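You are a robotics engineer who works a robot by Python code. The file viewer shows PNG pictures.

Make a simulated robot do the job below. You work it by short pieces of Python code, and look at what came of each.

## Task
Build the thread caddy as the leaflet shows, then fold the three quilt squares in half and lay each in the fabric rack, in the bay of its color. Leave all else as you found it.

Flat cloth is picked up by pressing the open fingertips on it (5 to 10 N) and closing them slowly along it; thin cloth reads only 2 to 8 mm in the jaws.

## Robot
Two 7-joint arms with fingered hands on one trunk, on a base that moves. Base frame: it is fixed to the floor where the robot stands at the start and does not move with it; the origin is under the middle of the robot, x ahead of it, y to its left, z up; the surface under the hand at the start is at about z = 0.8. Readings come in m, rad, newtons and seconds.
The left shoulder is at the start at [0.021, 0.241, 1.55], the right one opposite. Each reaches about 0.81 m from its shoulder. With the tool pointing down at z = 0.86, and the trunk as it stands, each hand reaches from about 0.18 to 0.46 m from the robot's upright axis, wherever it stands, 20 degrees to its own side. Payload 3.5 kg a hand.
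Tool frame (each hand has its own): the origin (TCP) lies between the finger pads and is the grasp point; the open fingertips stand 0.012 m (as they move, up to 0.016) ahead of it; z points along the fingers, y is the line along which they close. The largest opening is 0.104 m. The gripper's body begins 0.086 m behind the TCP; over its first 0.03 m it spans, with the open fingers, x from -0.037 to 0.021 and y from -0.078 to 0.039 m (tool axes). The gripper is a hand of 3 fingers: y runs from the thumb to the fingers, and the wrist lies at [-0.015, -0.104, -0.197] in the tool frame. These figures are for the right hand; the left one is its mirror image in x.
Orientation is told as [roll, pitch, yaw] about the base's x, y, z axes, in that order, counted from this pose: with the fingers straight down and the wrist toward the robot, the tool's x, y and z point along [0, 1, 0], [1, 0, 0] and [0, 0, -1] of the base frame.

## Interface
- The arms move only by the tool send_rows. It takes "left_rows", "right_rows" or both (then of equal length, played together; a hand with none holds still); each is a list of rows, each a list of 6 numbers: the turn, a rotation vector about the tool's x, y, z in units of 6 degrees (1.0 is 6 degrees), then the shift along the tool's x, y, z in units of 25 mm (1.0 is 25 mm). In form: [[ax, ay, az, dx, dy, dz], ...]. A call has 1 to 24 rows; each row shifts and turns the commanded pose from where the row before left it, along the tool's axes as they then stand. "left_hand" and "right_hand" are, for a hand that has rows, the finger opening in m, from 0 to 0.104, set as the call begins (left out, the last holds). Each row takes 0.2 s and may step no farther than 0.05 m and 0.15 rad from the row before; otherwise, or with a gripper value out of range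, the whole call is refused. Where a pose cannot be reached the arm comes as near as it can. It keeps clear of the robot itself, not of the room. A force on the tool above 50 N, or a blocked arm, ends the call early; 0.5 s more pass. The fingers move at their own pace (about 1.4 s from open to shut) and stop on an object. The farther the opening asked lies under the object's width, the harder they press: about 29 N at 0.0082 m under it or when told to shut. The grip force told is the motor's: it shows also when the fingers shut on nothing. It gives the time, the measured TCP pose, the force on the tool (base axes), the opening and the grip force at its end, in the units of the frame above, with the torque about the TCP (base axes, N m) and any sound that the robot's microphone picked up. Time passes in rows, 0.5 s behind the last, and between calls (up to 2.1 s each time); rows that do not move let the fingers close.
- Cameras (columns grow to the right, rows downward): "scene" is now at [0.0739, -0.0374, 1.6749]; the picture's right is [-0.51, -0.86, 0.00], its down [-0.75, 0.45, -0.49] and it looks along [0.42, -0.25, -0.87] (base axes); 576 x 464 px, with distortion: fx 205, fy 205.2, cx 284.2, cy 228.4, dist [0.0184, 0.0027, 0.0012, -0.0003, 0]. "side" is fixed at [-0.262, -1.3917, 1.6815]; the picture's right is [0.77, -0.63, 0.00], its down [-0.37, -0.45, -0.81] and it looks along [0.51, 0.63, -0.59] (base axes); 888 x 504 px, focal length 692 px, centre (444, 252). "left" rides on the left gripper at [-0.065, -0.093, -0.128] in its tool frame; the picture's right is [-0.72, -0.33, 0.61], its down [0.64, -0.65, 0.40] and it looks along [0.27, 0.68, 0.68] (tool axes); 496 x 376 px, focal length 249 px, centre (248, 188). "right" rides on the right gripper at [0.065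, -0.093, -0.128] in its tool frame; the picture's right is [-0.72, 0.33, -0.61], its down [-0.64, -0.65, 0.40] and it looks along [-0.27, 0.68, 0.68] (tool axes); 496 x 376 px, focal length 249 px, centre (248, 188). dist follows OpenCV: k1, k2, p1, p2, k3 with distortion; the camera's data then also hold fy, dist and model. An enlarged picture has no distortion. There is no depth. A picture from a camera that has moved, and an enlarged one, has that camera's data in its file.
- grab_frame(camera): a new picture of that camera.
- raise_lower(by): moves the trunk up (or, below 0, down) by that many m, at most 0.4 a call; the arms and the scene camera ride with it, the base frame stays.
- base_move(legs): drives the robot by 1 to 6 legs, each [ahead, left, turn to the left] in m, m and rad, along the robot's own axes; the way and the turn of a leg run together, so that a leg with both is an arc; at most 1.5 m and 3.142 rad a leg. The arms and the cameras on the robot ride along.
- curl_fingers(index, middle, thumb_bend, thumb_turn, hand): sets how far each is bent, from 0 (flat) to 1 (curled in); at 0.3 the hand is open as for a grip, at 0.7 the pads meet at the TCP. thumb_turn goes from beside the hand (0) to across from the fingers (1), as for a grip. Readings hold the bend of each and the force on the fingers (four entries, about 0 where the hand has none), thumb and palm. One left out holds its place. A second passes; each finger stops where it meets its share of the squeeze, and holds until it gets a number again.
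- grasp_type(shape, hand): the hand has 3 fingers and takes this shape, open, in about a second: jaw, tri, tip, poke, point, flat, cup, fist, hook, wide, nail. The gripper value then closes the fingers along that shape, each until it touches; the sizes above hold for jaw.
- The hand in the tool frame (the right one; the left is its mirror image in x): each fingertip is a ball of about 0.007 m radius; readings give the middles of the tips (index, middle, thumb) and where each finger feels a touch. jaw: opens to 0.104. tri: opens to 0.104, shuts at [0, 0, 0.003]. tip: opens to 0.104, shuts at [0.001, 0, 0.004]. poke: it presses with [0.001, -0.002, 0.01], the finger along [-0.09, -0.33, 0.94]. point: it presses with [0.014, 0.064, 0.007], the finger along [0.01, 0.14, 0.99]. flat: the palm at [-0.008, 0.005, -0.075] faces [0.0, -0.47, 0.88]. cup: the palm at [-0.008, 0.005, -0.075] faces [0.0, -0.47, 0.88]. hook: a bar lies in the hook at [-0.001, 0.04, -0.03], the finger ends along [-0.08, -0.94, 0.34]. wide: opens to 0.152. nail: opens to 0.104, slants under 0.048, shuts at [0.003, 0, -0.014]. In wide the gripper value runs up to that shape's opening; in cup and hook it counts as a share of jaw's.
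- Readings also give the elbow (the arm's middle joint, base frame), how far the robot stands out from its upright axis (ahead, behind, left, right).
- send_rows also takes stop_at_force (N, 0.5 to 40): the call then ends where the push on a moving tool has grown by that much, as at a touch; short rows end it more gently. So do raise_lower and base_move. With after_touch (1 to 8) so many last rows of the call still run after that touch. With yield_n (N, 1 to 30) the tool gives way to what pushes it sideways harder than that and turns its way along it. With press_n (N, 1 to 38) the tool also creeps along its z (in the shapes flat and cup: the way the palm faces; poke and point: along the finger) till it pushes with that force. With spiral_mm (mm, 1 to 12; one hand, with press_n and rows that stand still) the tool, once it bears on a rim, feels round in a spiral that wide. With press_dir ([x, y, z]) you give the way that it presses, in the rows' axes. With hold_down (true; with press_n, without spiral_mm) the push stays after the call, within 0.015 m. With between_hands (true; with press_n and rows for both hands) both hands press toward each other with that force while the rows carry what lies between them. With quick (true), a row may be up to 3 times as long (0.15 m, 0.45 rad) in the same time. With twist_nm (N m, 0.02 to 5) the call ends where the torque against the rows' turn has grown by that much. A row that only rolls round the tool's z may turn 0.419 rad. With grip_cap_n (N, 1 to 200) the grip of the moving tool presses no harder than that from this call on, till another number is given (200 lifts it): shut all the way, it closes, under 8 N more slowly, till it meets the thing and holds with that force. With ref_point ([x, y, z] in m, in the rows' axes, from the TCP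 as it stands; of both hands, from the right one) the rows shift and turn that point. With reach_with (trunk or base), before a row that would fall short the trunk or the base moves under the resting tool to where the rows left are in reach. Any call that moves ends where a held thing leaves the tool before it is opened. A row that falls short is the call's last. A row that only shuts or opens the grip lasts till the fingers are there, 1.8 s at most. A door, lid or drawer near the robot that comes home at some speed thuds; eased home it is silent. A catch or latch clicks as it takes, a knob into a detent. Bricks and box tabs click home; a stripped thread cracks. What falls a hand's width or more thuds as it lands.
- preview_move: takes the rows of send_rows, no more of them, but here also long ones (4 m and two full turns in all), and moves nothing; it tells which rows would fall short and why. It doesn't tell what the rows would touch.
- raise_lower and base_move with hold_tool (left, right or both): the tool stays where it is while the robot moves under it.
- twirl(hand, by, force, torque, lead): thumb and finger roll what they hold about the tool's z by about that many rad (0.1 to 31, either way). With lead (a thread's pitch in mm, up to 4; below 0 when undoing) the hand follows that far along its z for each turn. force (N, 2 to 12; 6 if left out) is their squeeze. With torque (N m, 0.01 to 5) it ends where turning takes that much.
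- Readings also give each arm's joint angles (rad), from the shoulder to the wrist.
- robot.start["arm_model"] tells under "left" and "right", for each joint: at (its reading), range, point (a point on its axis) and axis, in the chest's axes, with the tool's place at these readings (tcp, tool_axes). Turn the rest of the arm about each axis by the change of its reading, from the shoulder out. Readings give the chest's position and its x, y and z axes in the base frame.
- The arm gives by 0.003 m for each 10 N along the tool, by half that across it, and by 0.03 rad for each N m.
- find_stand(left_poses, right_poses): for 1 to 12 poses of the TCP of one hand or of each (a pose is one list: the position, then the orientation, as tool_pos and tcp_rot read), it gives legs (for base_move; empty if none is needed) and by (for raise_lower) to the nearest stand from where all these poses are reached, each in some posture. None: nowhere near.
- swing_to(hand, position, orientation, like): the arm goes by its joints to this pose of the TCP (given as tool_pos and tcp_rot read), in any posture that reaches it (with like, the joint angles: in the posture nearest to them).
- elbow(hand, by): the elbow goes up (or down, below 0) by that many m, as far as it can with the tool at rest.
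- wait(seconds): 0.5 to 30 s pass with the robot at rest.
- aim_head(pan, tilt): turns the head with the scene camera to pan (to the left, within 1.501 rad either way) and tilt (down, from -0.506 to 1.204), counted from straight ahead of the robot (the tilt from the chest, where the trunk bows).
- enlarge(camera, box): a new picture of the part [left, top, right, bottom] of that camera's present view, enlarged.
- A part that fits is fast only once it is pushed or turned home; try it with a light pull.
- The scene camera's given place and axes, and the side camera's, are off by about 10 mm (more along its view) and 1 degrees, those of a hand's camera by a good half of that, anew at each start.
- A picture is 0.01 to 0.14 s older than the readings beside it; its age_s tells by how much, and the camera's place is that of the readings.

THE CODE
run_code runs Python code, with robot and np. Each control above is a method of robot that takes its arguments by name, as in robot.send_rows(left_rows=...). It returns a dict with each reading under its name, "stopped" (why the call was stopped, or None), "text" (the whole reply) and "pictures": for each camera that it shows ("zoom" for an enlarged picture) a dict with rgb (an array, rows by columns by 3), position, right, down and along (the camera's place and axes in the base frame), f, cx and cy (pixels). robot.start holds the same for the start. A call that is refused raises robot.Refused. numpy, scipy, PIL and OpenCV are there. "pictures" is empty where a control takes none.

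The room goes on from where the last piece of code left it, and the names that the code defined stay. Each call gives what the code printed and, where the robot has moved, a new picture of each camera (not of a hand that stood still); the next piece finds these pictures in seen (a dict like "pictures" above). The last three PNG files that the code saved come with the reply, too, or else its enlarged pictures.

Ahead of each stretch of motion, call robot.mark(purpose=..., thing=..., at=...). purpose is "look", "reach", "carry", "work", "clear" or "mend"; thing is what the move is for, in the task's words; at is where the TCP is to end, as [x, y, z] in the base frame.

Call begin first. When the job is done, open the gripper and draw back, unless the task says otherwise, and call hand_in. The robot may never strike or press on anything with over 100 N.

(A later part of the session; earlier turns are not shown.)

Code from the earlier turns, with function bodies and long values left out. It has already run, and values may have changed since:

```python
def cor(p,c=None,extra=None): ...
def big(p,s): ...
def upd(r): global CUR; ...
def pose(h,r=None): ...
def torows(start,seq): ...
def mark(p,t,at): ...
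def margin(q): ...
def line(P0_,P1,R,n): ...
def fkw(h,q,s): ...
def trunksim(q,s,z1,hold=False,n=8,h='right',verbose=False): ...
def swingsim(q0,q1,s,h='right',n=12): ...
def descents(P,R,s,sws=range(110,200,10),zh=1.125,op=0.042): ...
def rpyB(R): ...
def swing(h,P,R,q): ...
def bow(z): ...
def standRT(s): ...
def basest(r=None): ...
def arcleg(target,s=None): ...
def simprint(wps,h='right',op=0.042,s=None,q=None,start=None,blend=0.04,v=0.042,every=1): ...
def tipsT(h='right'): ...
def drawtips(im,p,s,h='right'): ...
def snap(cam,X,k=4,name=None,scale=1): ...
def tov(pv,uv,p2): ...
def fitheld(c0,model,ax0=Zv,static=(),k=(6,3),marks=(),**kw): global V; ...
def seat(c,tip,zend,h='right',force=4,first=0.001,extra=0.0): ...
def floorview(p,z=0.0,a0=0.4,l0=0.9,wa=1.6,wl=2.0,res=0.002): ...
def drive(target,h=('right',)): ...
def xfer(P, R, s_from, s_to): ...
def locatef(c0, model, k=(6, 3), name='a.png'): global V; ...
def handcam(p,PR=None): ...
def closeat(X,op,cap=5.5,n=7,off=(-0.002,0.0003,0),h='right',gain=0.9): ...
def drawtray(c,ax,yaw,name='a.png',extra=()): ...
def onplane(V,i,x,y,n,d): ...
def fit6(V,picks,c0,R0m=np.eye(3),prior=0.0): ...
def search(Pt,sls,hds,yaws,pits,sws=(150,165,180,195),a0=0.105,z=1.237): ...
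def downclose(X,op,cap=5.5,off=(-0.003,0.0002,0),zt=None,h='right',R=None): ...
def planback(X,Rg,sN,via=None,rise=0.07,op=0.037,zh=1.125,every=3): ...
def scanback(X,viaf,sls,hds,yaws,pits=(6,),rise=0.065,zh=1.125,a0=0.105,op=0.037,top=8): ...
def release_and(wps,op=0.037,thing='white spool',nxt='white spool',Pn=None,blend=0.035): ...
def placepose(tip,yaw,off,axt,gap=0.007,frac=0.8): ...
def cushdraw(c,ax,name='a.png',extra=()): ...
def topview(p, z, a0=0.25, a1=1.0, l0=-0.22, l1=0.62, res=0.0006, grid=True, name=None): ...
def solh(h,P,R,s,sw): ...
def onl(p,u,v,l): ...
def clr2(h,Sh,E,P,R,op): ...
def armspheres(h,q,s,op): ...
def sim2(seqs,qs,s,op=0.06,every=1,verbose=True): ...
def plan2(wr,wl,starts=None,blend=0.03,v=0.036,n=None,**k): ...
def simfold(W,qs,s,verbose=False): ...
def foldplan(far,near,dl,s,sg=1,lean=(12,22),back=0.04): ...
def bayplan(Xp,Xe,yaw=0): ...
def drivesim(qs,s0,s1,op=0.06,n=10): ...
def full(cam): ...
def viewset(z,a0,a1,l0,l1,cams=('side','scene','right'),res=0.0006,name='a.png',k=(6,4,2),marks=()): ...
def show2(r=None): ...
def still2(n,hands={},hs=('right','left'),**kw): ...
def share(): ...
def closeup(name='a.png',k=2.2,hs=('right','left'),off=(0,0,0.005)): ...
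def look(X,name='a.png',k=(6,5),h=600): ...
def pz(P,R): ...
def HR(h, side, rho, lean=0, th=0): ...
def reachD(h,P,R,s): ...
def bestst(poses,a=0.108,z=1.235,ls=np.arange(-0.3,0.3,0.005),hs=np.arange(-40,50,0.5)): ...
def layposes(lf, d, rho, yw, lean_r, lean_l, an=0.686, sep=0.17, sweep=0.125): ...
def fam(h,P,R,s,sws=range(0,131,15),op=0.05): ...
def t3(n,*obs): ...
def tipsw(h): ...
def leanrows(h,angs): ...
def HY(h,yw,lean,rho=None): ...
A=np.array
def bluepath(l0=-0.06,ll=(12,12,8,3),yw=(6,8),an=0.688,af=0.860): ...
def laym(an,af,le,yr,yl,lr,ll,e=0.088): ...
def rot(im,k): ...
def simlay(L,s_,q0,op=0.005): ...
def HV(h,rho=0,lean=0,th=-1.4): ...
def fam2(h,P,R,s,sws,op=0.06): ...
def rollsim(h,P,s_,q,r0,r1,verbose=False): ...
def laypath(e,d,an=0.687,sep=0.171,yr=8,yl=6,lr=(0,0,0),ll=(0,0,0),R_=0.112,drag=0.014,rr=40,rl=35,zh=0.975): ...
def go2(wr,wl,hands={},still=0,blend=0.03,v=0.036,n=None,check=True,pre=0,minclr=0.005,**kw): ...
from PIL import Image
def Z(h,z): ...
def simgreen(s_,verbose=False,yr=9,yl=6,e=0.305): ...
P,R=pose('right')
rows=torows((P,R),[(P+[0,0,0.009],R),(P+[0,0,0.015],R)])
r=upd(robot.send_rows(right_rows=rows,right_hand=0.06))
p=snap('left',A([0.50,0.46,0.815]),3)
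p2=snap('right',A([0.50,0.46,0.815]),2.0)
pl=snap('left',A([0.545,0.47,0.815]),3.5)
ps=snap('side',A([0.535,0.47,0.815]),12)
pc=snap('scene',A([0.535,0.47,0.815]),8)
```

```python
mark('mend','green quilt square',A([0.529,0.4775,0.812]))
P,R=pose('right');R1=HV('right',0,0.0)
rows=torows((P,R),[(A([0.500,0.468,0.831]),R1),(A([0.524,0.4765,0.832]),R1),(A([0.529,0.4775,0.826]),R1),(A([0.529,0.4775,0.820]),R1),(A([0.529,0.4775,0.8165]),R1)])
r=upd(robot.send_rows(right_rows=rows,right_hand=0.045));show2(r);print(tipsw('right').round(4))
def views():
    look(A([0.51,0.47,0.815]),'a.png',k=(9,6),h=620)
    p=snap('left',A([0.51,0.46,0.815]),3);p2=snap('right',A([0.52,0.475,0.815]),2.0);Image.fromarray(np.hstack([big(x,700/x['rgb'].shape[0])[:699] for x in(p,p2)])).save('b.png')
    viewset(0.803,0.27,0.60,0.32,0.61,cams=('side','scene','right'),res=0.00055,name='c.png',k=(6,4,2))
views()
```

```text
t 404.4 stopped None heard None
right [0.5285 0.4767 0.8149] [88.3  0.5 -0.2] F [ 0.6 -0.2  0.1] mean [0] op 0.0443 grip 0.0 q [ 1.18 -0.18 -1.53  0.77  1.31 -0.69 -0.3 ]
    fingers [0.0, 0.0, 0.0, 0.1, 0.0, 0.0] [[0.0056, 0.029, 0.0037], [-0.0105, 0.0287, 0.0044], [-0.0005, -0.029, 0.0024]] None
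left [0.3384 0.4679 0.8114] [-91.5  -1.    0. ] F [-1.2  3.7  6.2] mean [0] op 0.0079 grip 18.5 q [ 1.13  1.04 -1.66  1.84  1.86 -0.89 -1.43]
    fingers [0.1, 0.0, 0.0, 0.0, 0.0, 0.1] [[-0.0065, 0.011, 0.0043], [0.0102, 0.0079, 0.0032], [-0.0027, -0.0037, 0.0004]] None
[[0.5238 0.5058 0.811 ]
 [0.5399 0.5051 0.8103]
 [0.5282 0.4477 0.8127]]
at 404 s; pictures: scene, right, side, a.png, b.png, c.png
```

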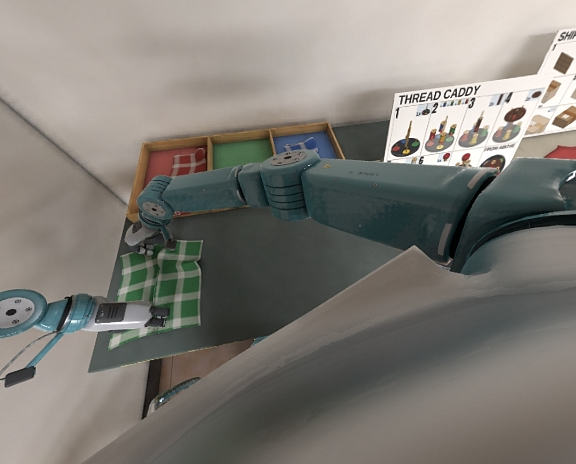

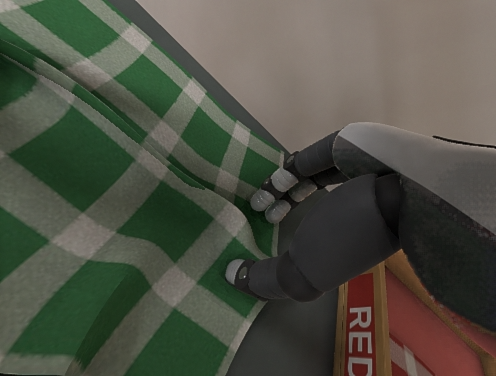

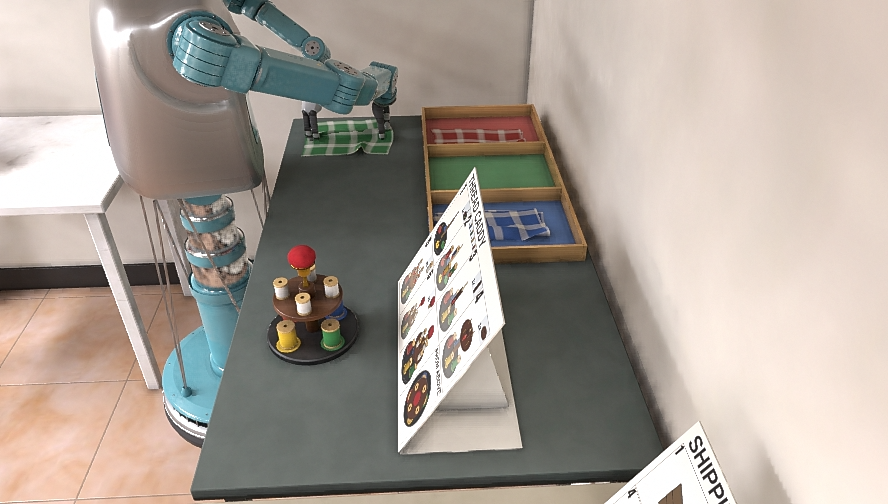

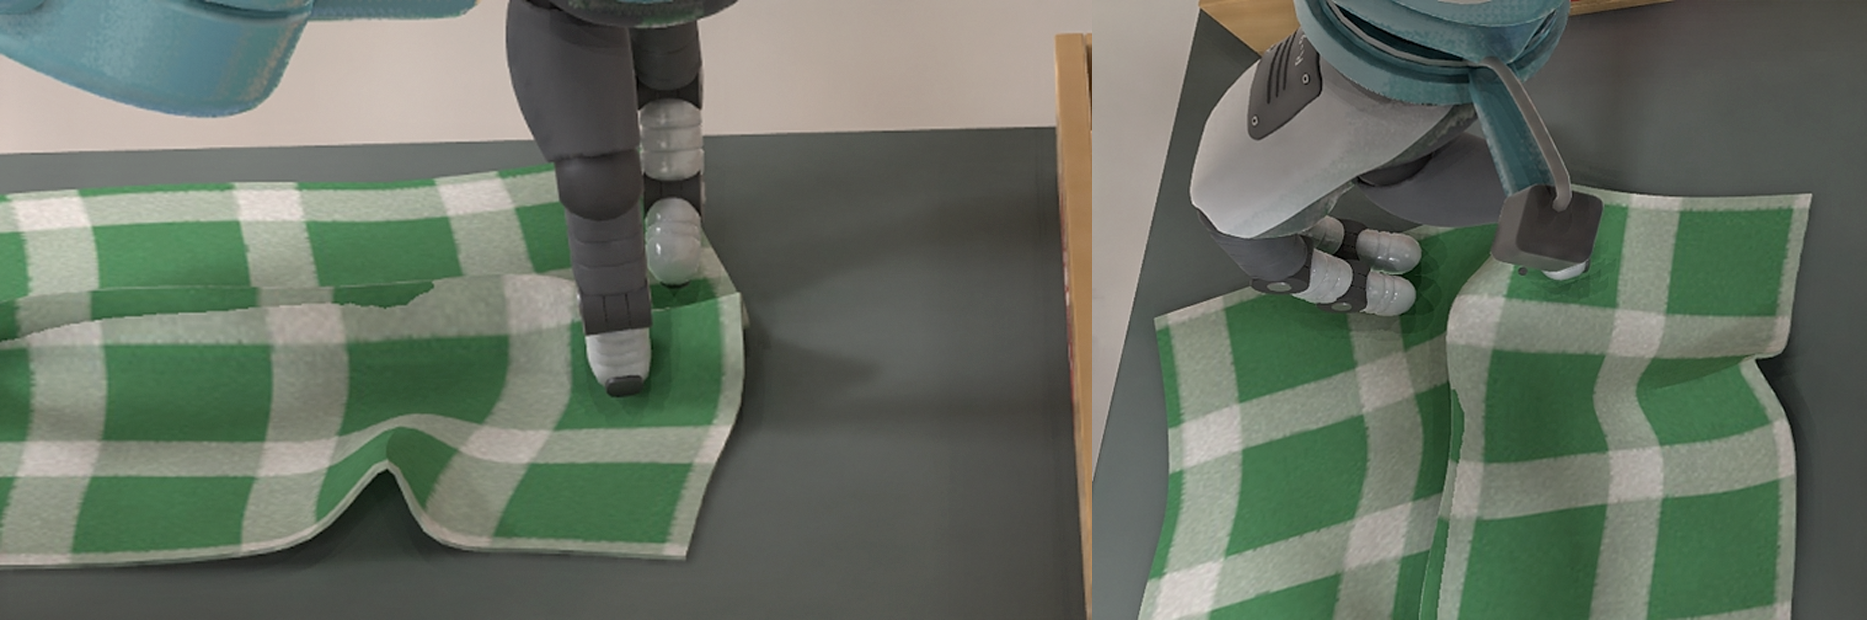

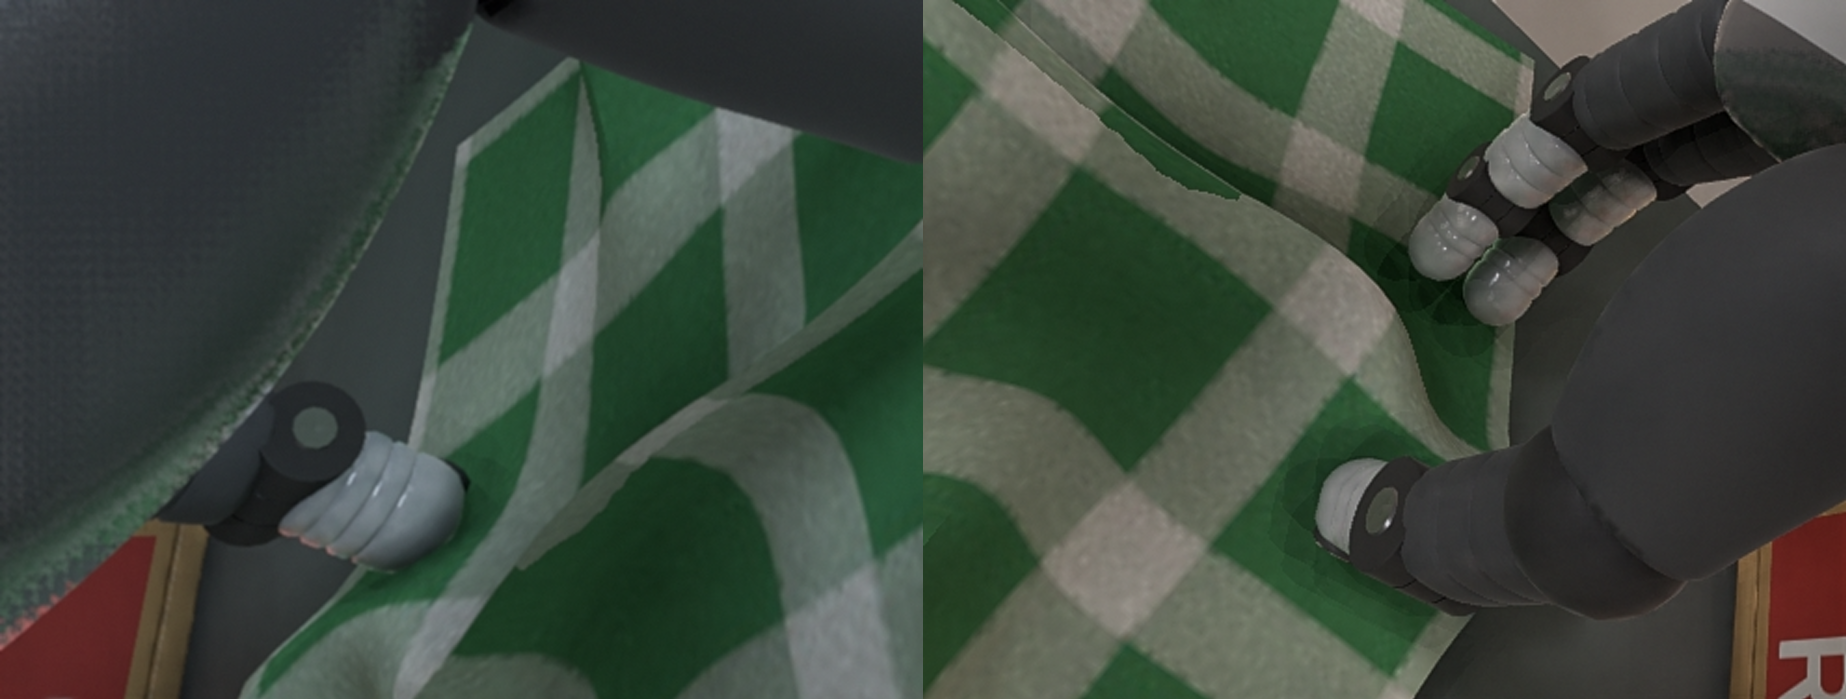

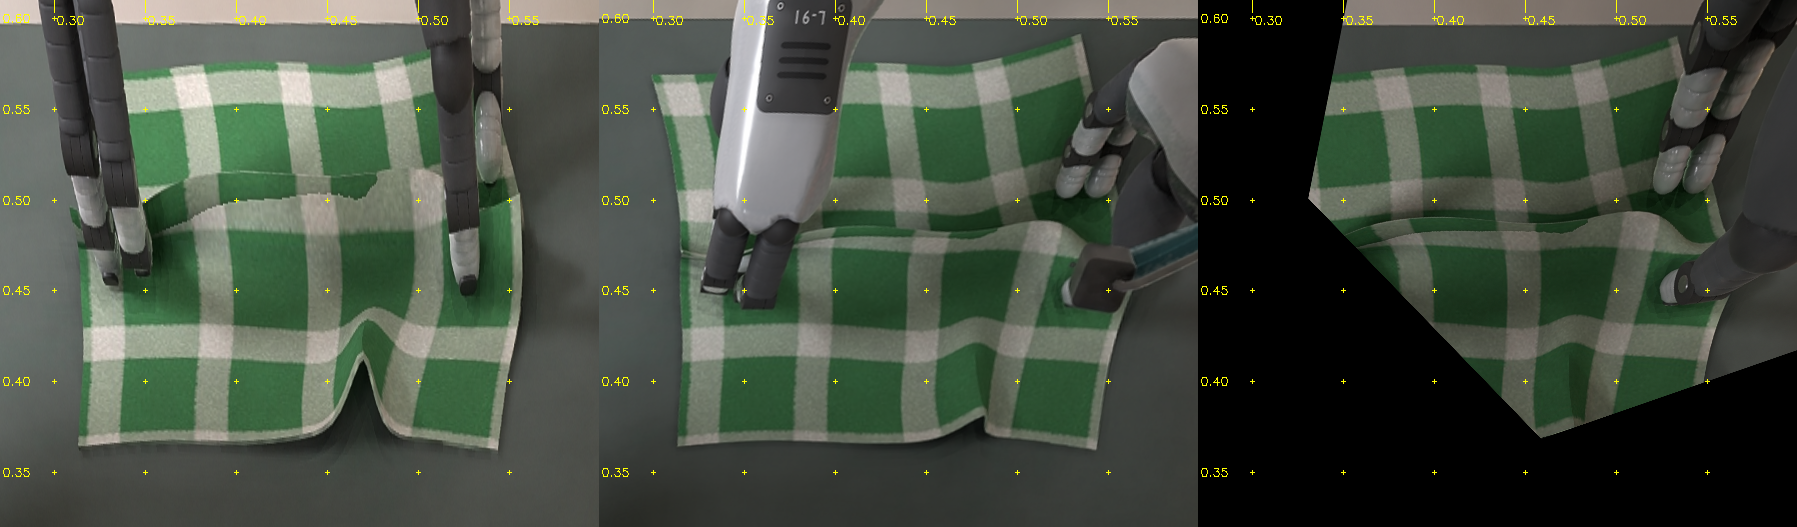

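```python
P,R=pose('right');R1=HV('right',0,-4.0)
rows=torows((P,R),[(P+[0,0,-0.001],R1)])+[[0.]*6]*2
r=upd(robot.send_rows(right_rows=rows,press_n=2.0));show2(r);print(tipsw('right').round(4))
if not r['stopped']:
    P,R=pose('right')
    rows=torows((P,R),[(P+A([0.001,-0.003,0])*k,R) for k in(1,2,3)])+[[0.]*6]
    r=upd(robot.send_rows(right_rows=rows,right_hand=0.07,press_n=2.0));show2(r);print(tipsw('right').round(4))
views()
```

```text
t 405.2 stopped None heard None
right [0.529  0.478  0.8155] [88.8 -4.2  0.2] F [0.4 0.2 4.3] mean [-0.6 -0.   2.4] op 0.0449 grip 0.1 q [ 1.15 -0.13 -1.51  0.83  1.32 -0.62 -0.33]
    fingers [0.0, 0.0, 0.0, 0.0, 0.1, 0.0] [[0.0056, 0.029, 0.0037], [-0.0105, 0.0287, 0.0044], [0.0003, -0.0296, 0.0026]] None
left [0.3382 0.468  0.8115] [-91.5  -1.    0. ] F [-0.4  2.8  7.4] mean [1.3 2.8 6.8] op 0.008 grip 18.5 q [ 1.13  1.04 -1.66  1.84  1.86 -0.89 -1.43]
    fingers [0.0, 0.1, 0.0, 0.1, 0.0, 0.1] [[-0.0065, 0.011, 0.0043], [0.0102, 0.0079, 0.0032], [-0.0027, -0.0037, 0.0004]] None
[[0.5239 0.5073 0.8139]
 [0.54   0.5067 0.8132]
 [0.528  0.4487 0.8107]]
t 406.7 stopped None heard None
right [0.531  0.4699 0.8145] [88.7 -4.   0.4] F [-0.5  0.4  2.7] mean [0] op 0.073 grip 0.1 q [ 1.15 -0.09 -1.51  0.88  1.31 -0.63 -0.31]
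    fingers [0.0, 0.0, 0.1, 0.0, 0.1, 0.0] [[0.006, 0.0416, 0.0041], [-0.0111, 0.0421, 0.004], [0.0002, -0.047, 0.0037]] None
left [0.3383 0.4679 0.8114] [-91.5  -1.    0. ] F [-0.4  2.4  7.4] mean [0] op 0.0077 grip 18.1 q [ 1.13  1.04 -1.66  1.84  1.86 -0.89 -1.43]
    fingers [0.0, 0.0, 0.0, 0.1, 0.0, 0.0] [[-0.0065, 0.011, 0.0043], [0.0102, 0.0079, 0.0032], [-0.0027, -0.0037, 0.0004]] None
[[0.5259 0.5118 0.8134]
 [0.5431 0.5119 0.8134]
 [0.5298 0.4233 0.8075]]
at 407 s; pictures: scene, right, side, a.png, b.png, c.png
```

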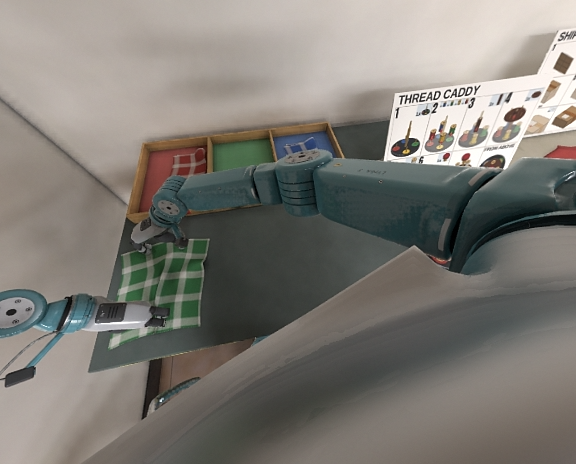

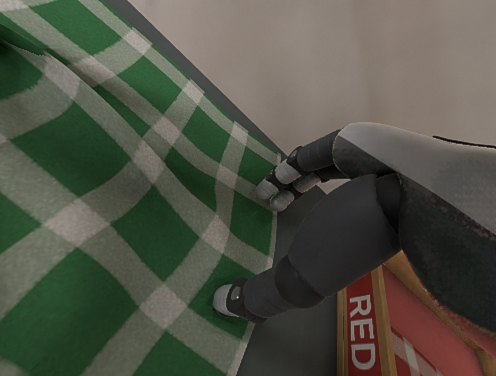

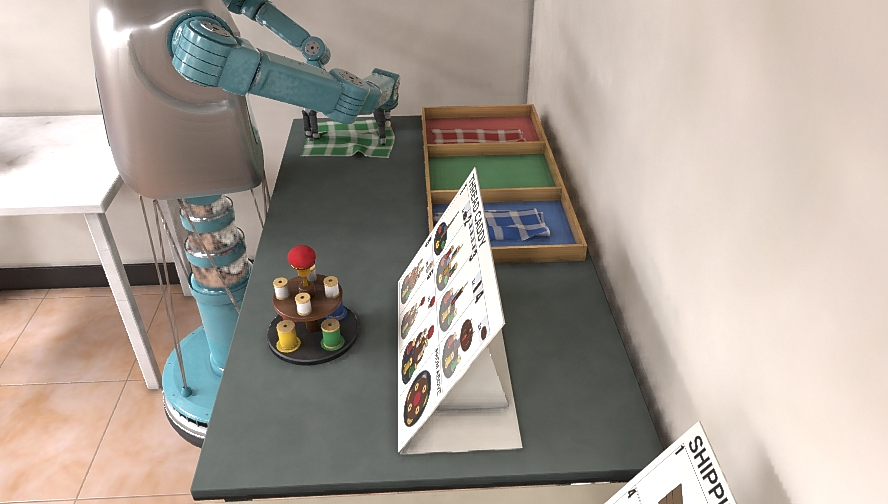

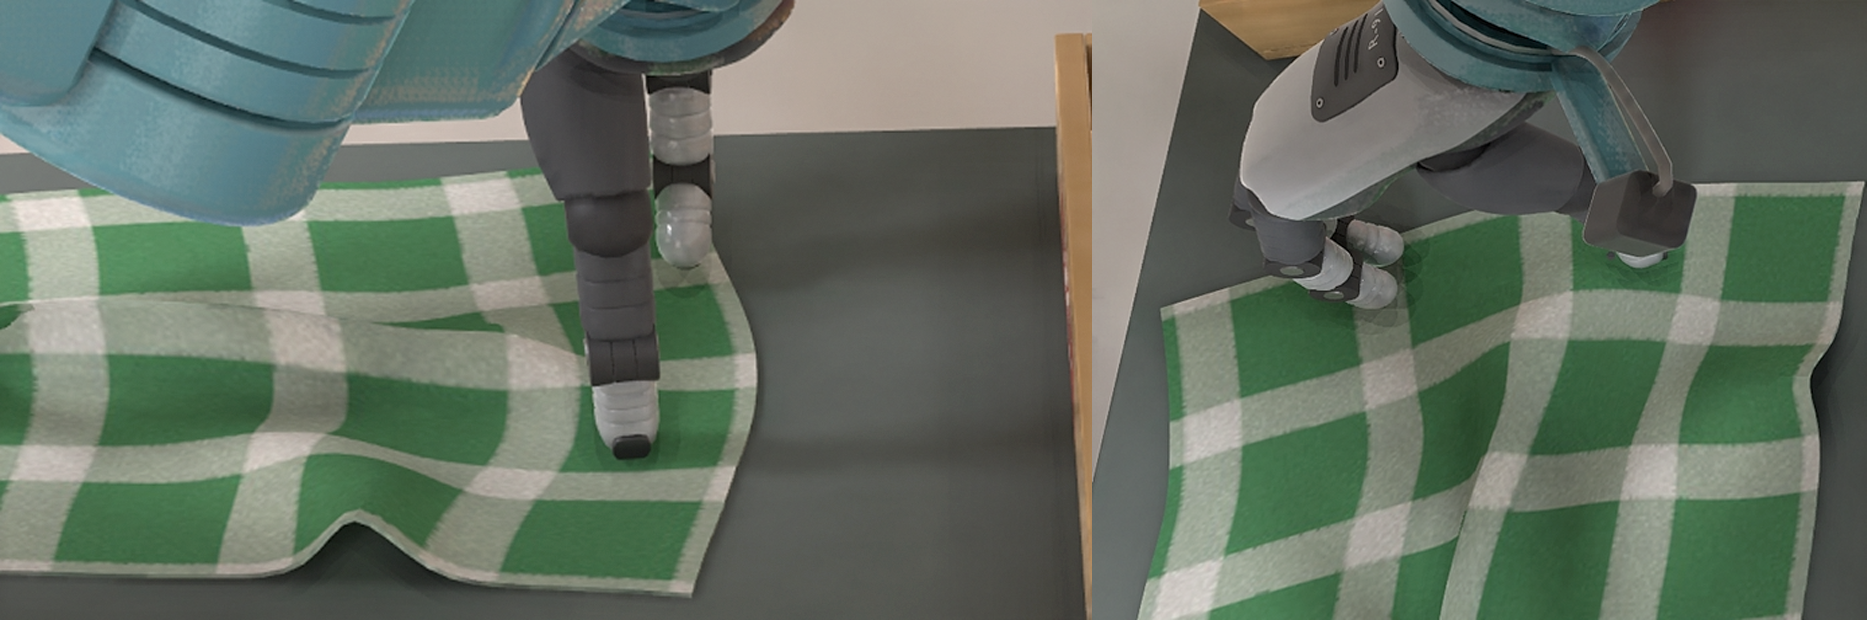

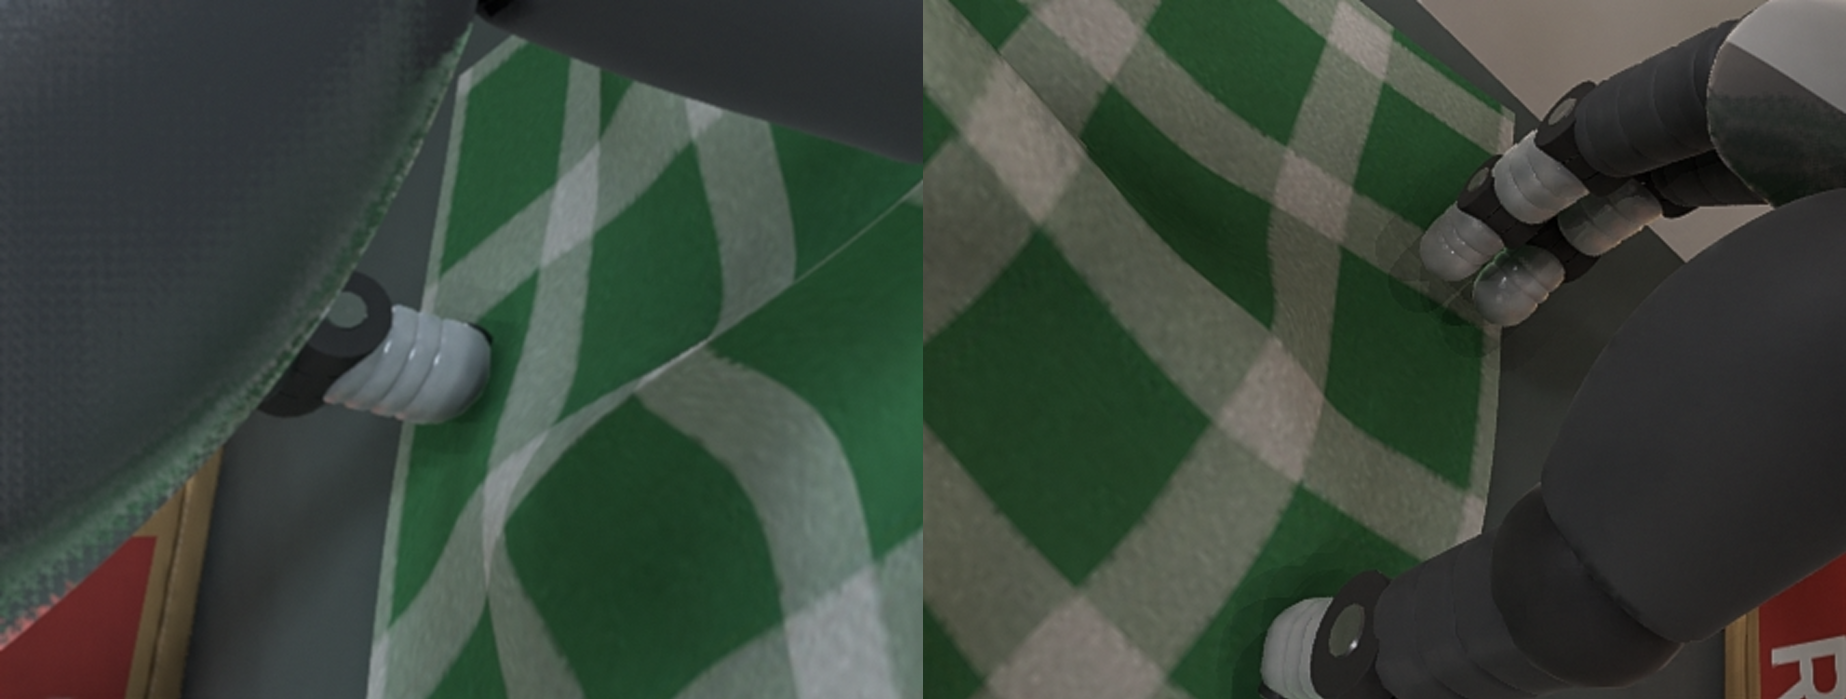

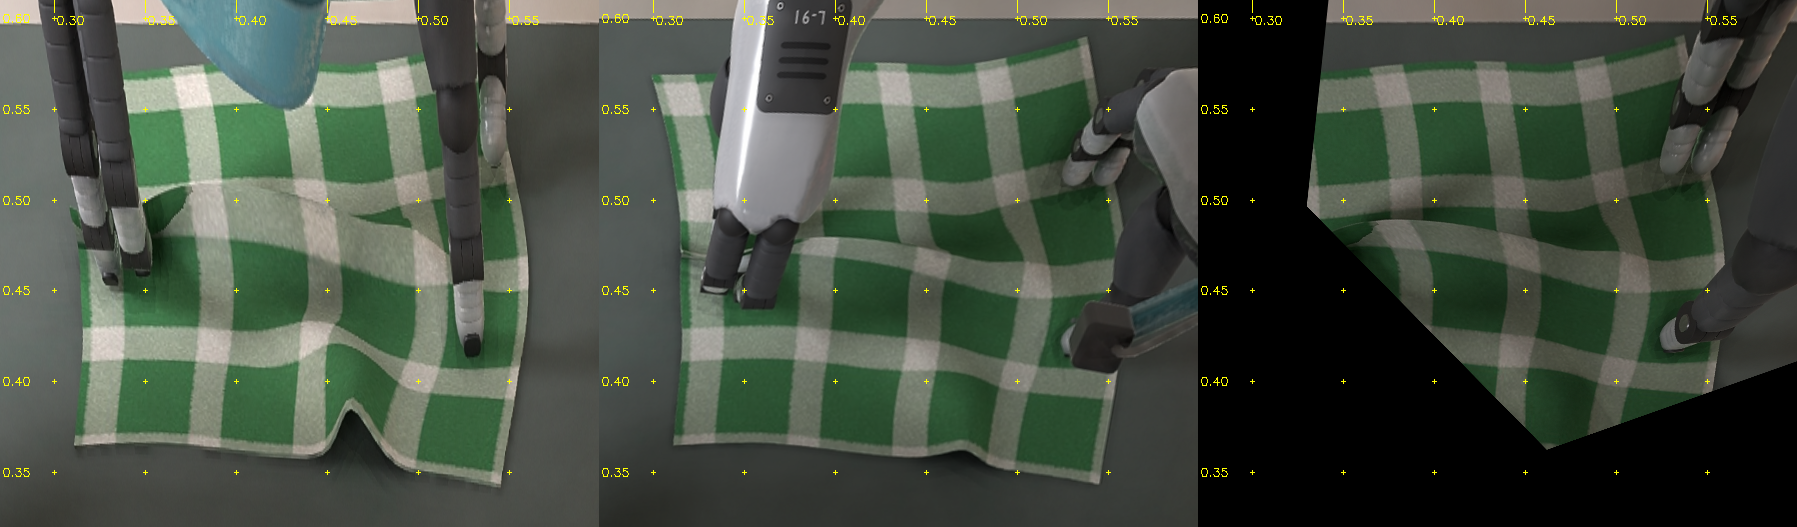

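```python
mark('work','green quilt square',A([0.516,0.4648,0.812]))
P,R=pose('right');R1=HV('right',0,0.2)
rows=torows((P,R),[(P+[-0.001,0,0.003],HV('right',0,-1.5)),(A([0.522,0.4665,0.8185]),R1),(A([0.516,0.4648,0.817]),R1)])
r=upd(robot.send_rows(right_rows=rows,right_hand=0.062));print(r['stopped'],pose('right')[0])
if not r['stopped']:
    r=still2(5,hs=('right',),press_n=6.5);share();print(tipsw('right').round(4))
views()
```

```text
None [0.515  0.464  0.8172]
t 408.9 stopped None heard None
right [0.5159 0.465  0.8128] [88.7 -0.3 -0.3] F [-0.7 -0.   7. ] mean [ 0.2 -0.2  3.6] op 0.0613 grip 0.1 q [ 1.16 -0.1  -1.56  0.93  1.22 -0.68 -0.17]
    fingers [0.1, 0.1, 0.0, 0.1, 0.0, 0.0] [[0.0056, 0.0379, 0.0038], [-0.0114, 0.0366, 0.0044], [-0.0012, -0.0407, 0.0029]] None
left [0.3382 0.4678 0.8114] [-91.5  -0.9   0. ] F [-0.2  3.7  7. ] mean [1.3 2.6 6.6] op 0.0077 grip 17.8 q [ 1.13  1.04 -1.66  1.84  1.86 -0.89 -1.43]
    fingers [0.0, 0.0, 0.0, 0.0, 0.1, 0.1] [[-0.0065, 0.011, 0.0043], [0.0102, 0.0079, 0.0032], [-0.0027, -0.0037, 0.0004]] None
right F tool [ 0.7 -0.  -7. ] M tool [ 0.003 -0.078 -0.04 ] centre of pressure x,y [-0.0111 -0.0005]
left F tool [-0.3 -3.6 -7.1] M tool [ 0.043 -0.059  0.019] centre of pressure x,y [-0.0083 -0.0061]
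[[0.5112 0.5031 0.8092]
 [0.5281 0.5014 0.8087]
 [0.5162 0.4243 0.8097]]
at 409 s; pictures: scene, right, side, a.png, b.png, c.png
```

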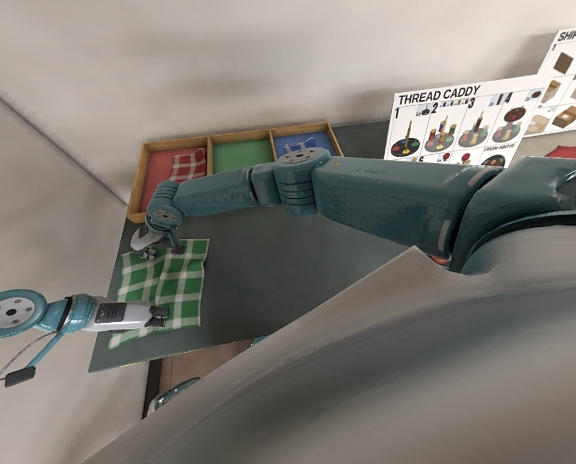

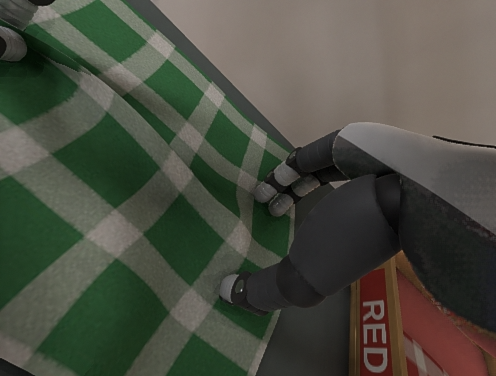

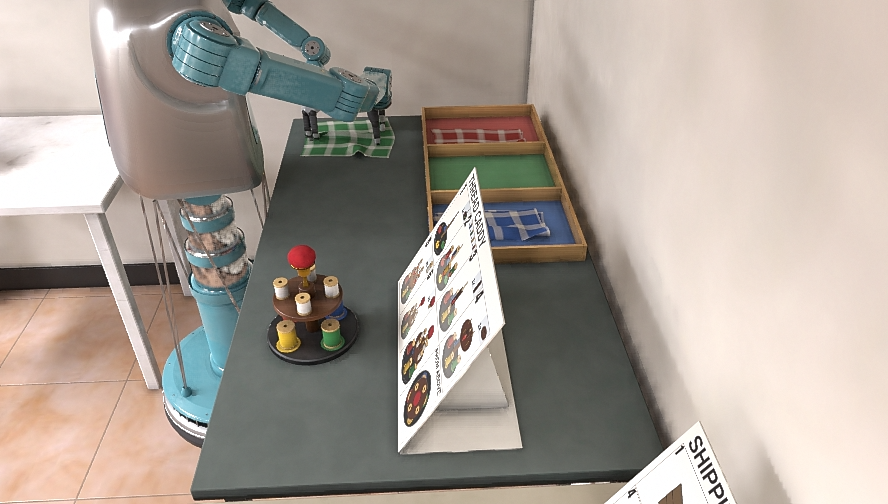

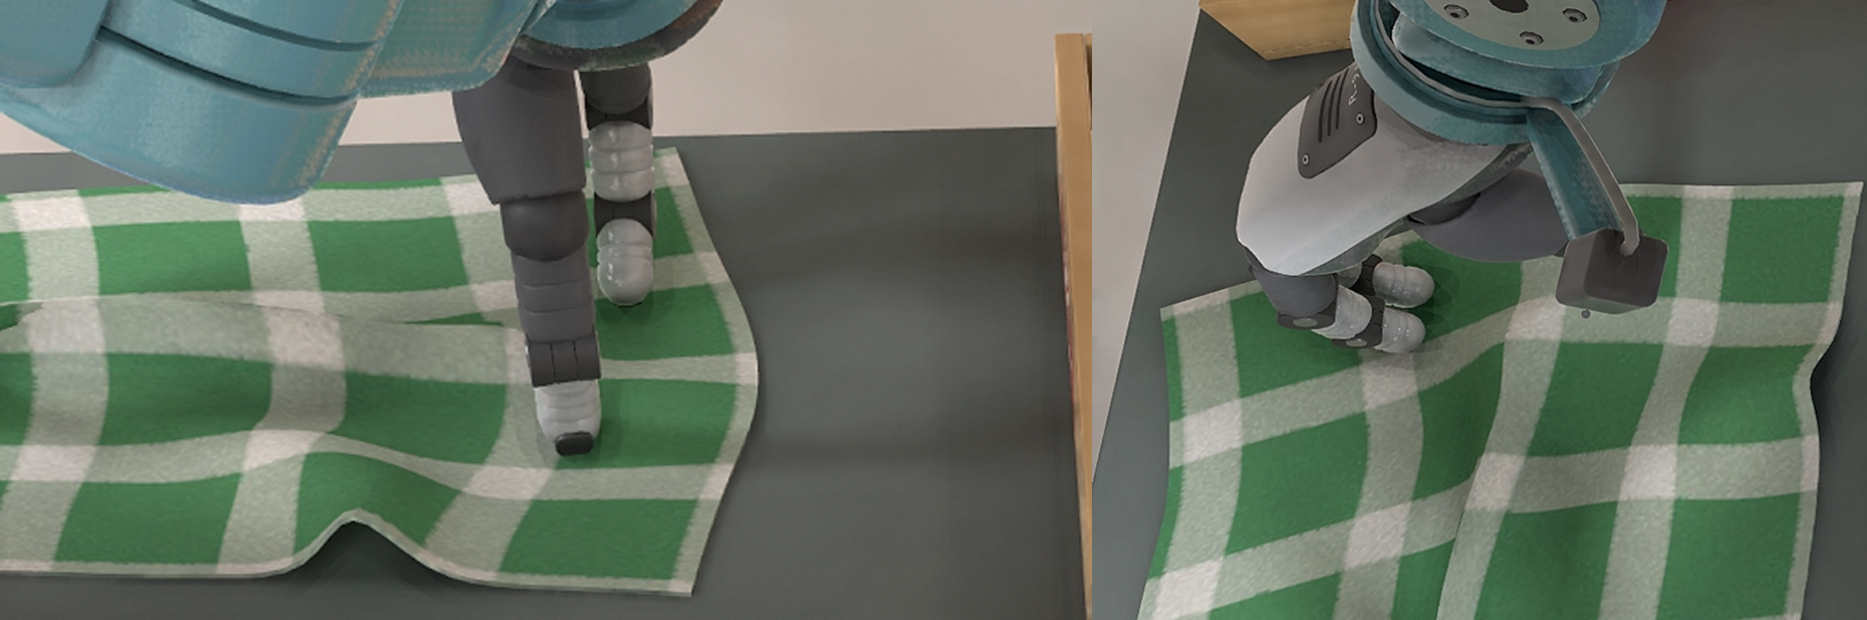

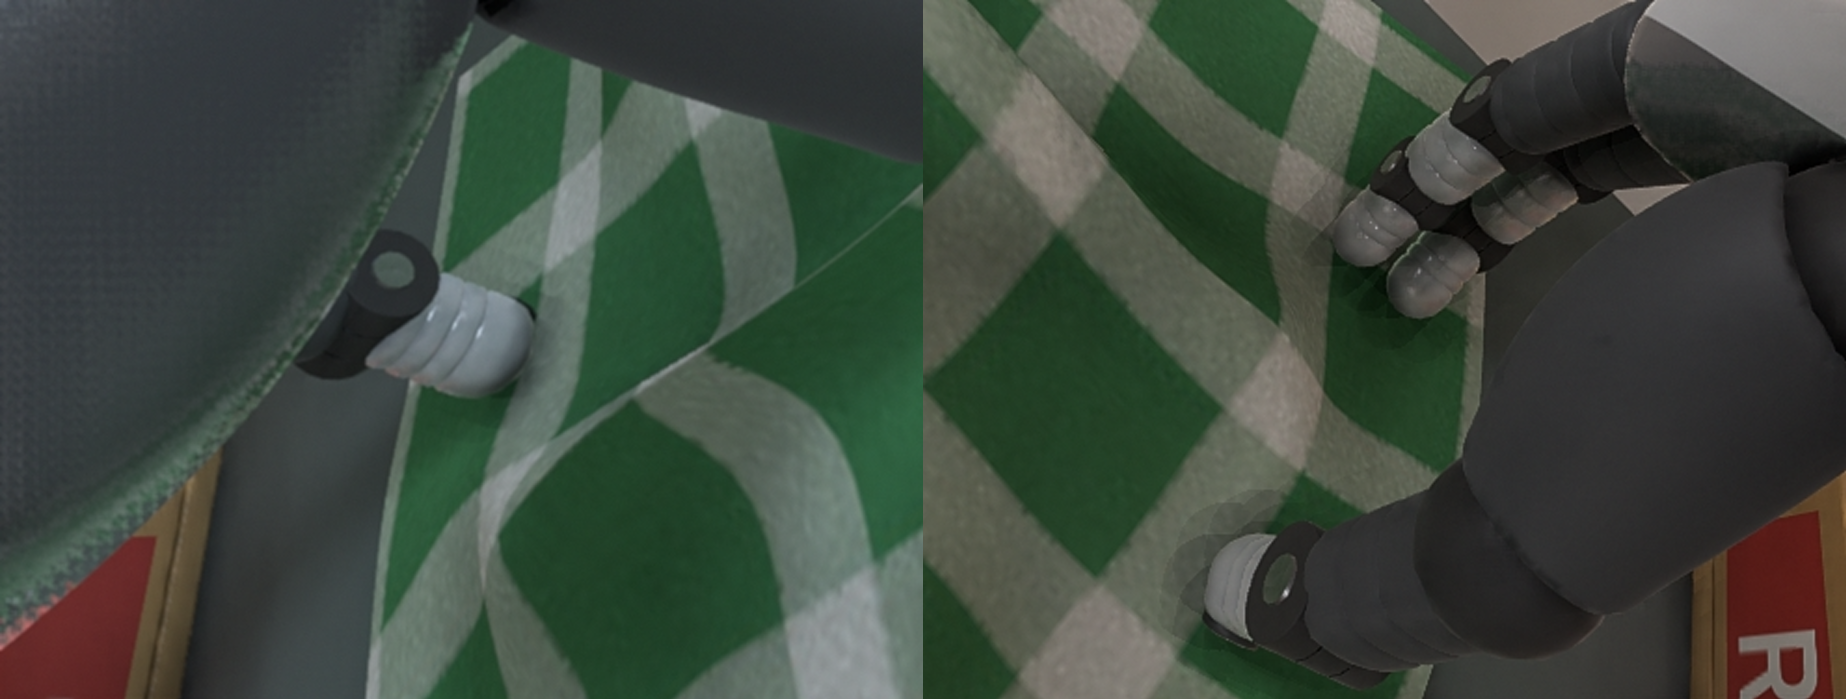

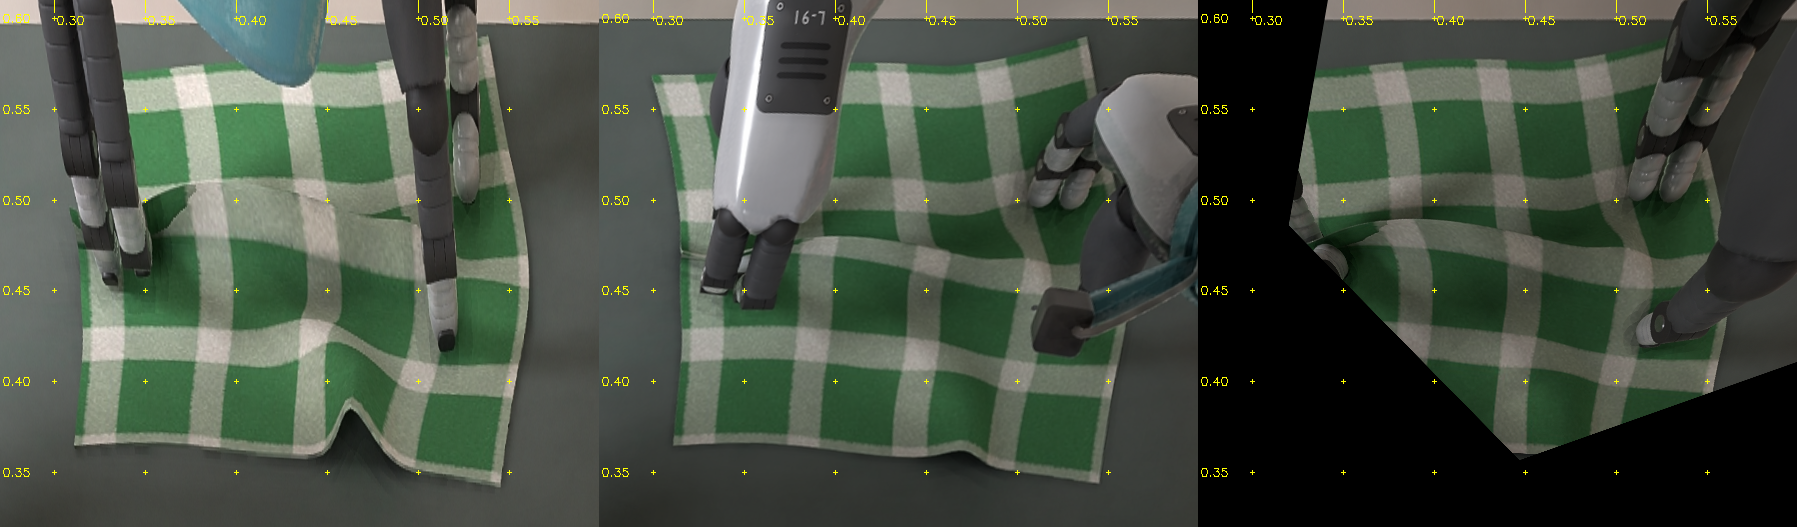

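```python
ar=leanrows('right',[0.25])+[[0.]*6]*14
r=upd(robot.send_rows(right_rows=ar,right_hand=0.0,press_n=6.5,grip_cap_n=18));show2(r);share();print(tipsw('right').round(4))
views()
```

```text
t 412.4 stopped None heard None
right [0.5142 0.4663 0.8121] [88.7 -0.3 -0.2] F [-0.1  1.4  8.8] mean [-0.2 -0.   6.3] op 0.0188 grip 17.7 q [ 1.16 -0.11 -1.55  0.92  1.22 -0.68 -0.18]
    fingers [0.1, 0.1, 0.0, 0.1, 0.0, 0.0] [[0.006, 0.0098, 0.0027], [-0.0109, 0.0167, 0.0012], [0.0006, -0.0059, -0.0002]] None
left [0.3382 0.4678 0.8115] [-91.5  -0.9   0.1] F [-0.7  3.9  6.9] mean [1.4 2.6 6.7] op 0.0079 grip 18.0 q [ 1.13  1.04 -1.66  1.84  1.86 -0.89 -1.43]
    fingers [0.0, 0.0, 0.0, 0.0, 0.0, 0.1] [[-0.0065, 0.011, 0.0043], [0.0092, 0.0074, 0.0026], [-0.0027, -0.0037, 0.0004]] None
right F tool [ 0.1  1.5 -8.8] M tool [-0.013  0.048  0.08 ] centre of pressure x,y [0.0054 0.0015]
left F tool [-0.8 -3.8 -7. ] M tool [ 0.014 -0.048 -0.011] centre of pressure x,y [-0.0069 -0.0019]
[[0.5084 0.4763 0.8094]
 [0.5255 0.4828 0.811 ]
 [0.5135 0.4604 0.8123]]
at 412 s; pictures: scene, right, side, a.png, b.png, c.png
```

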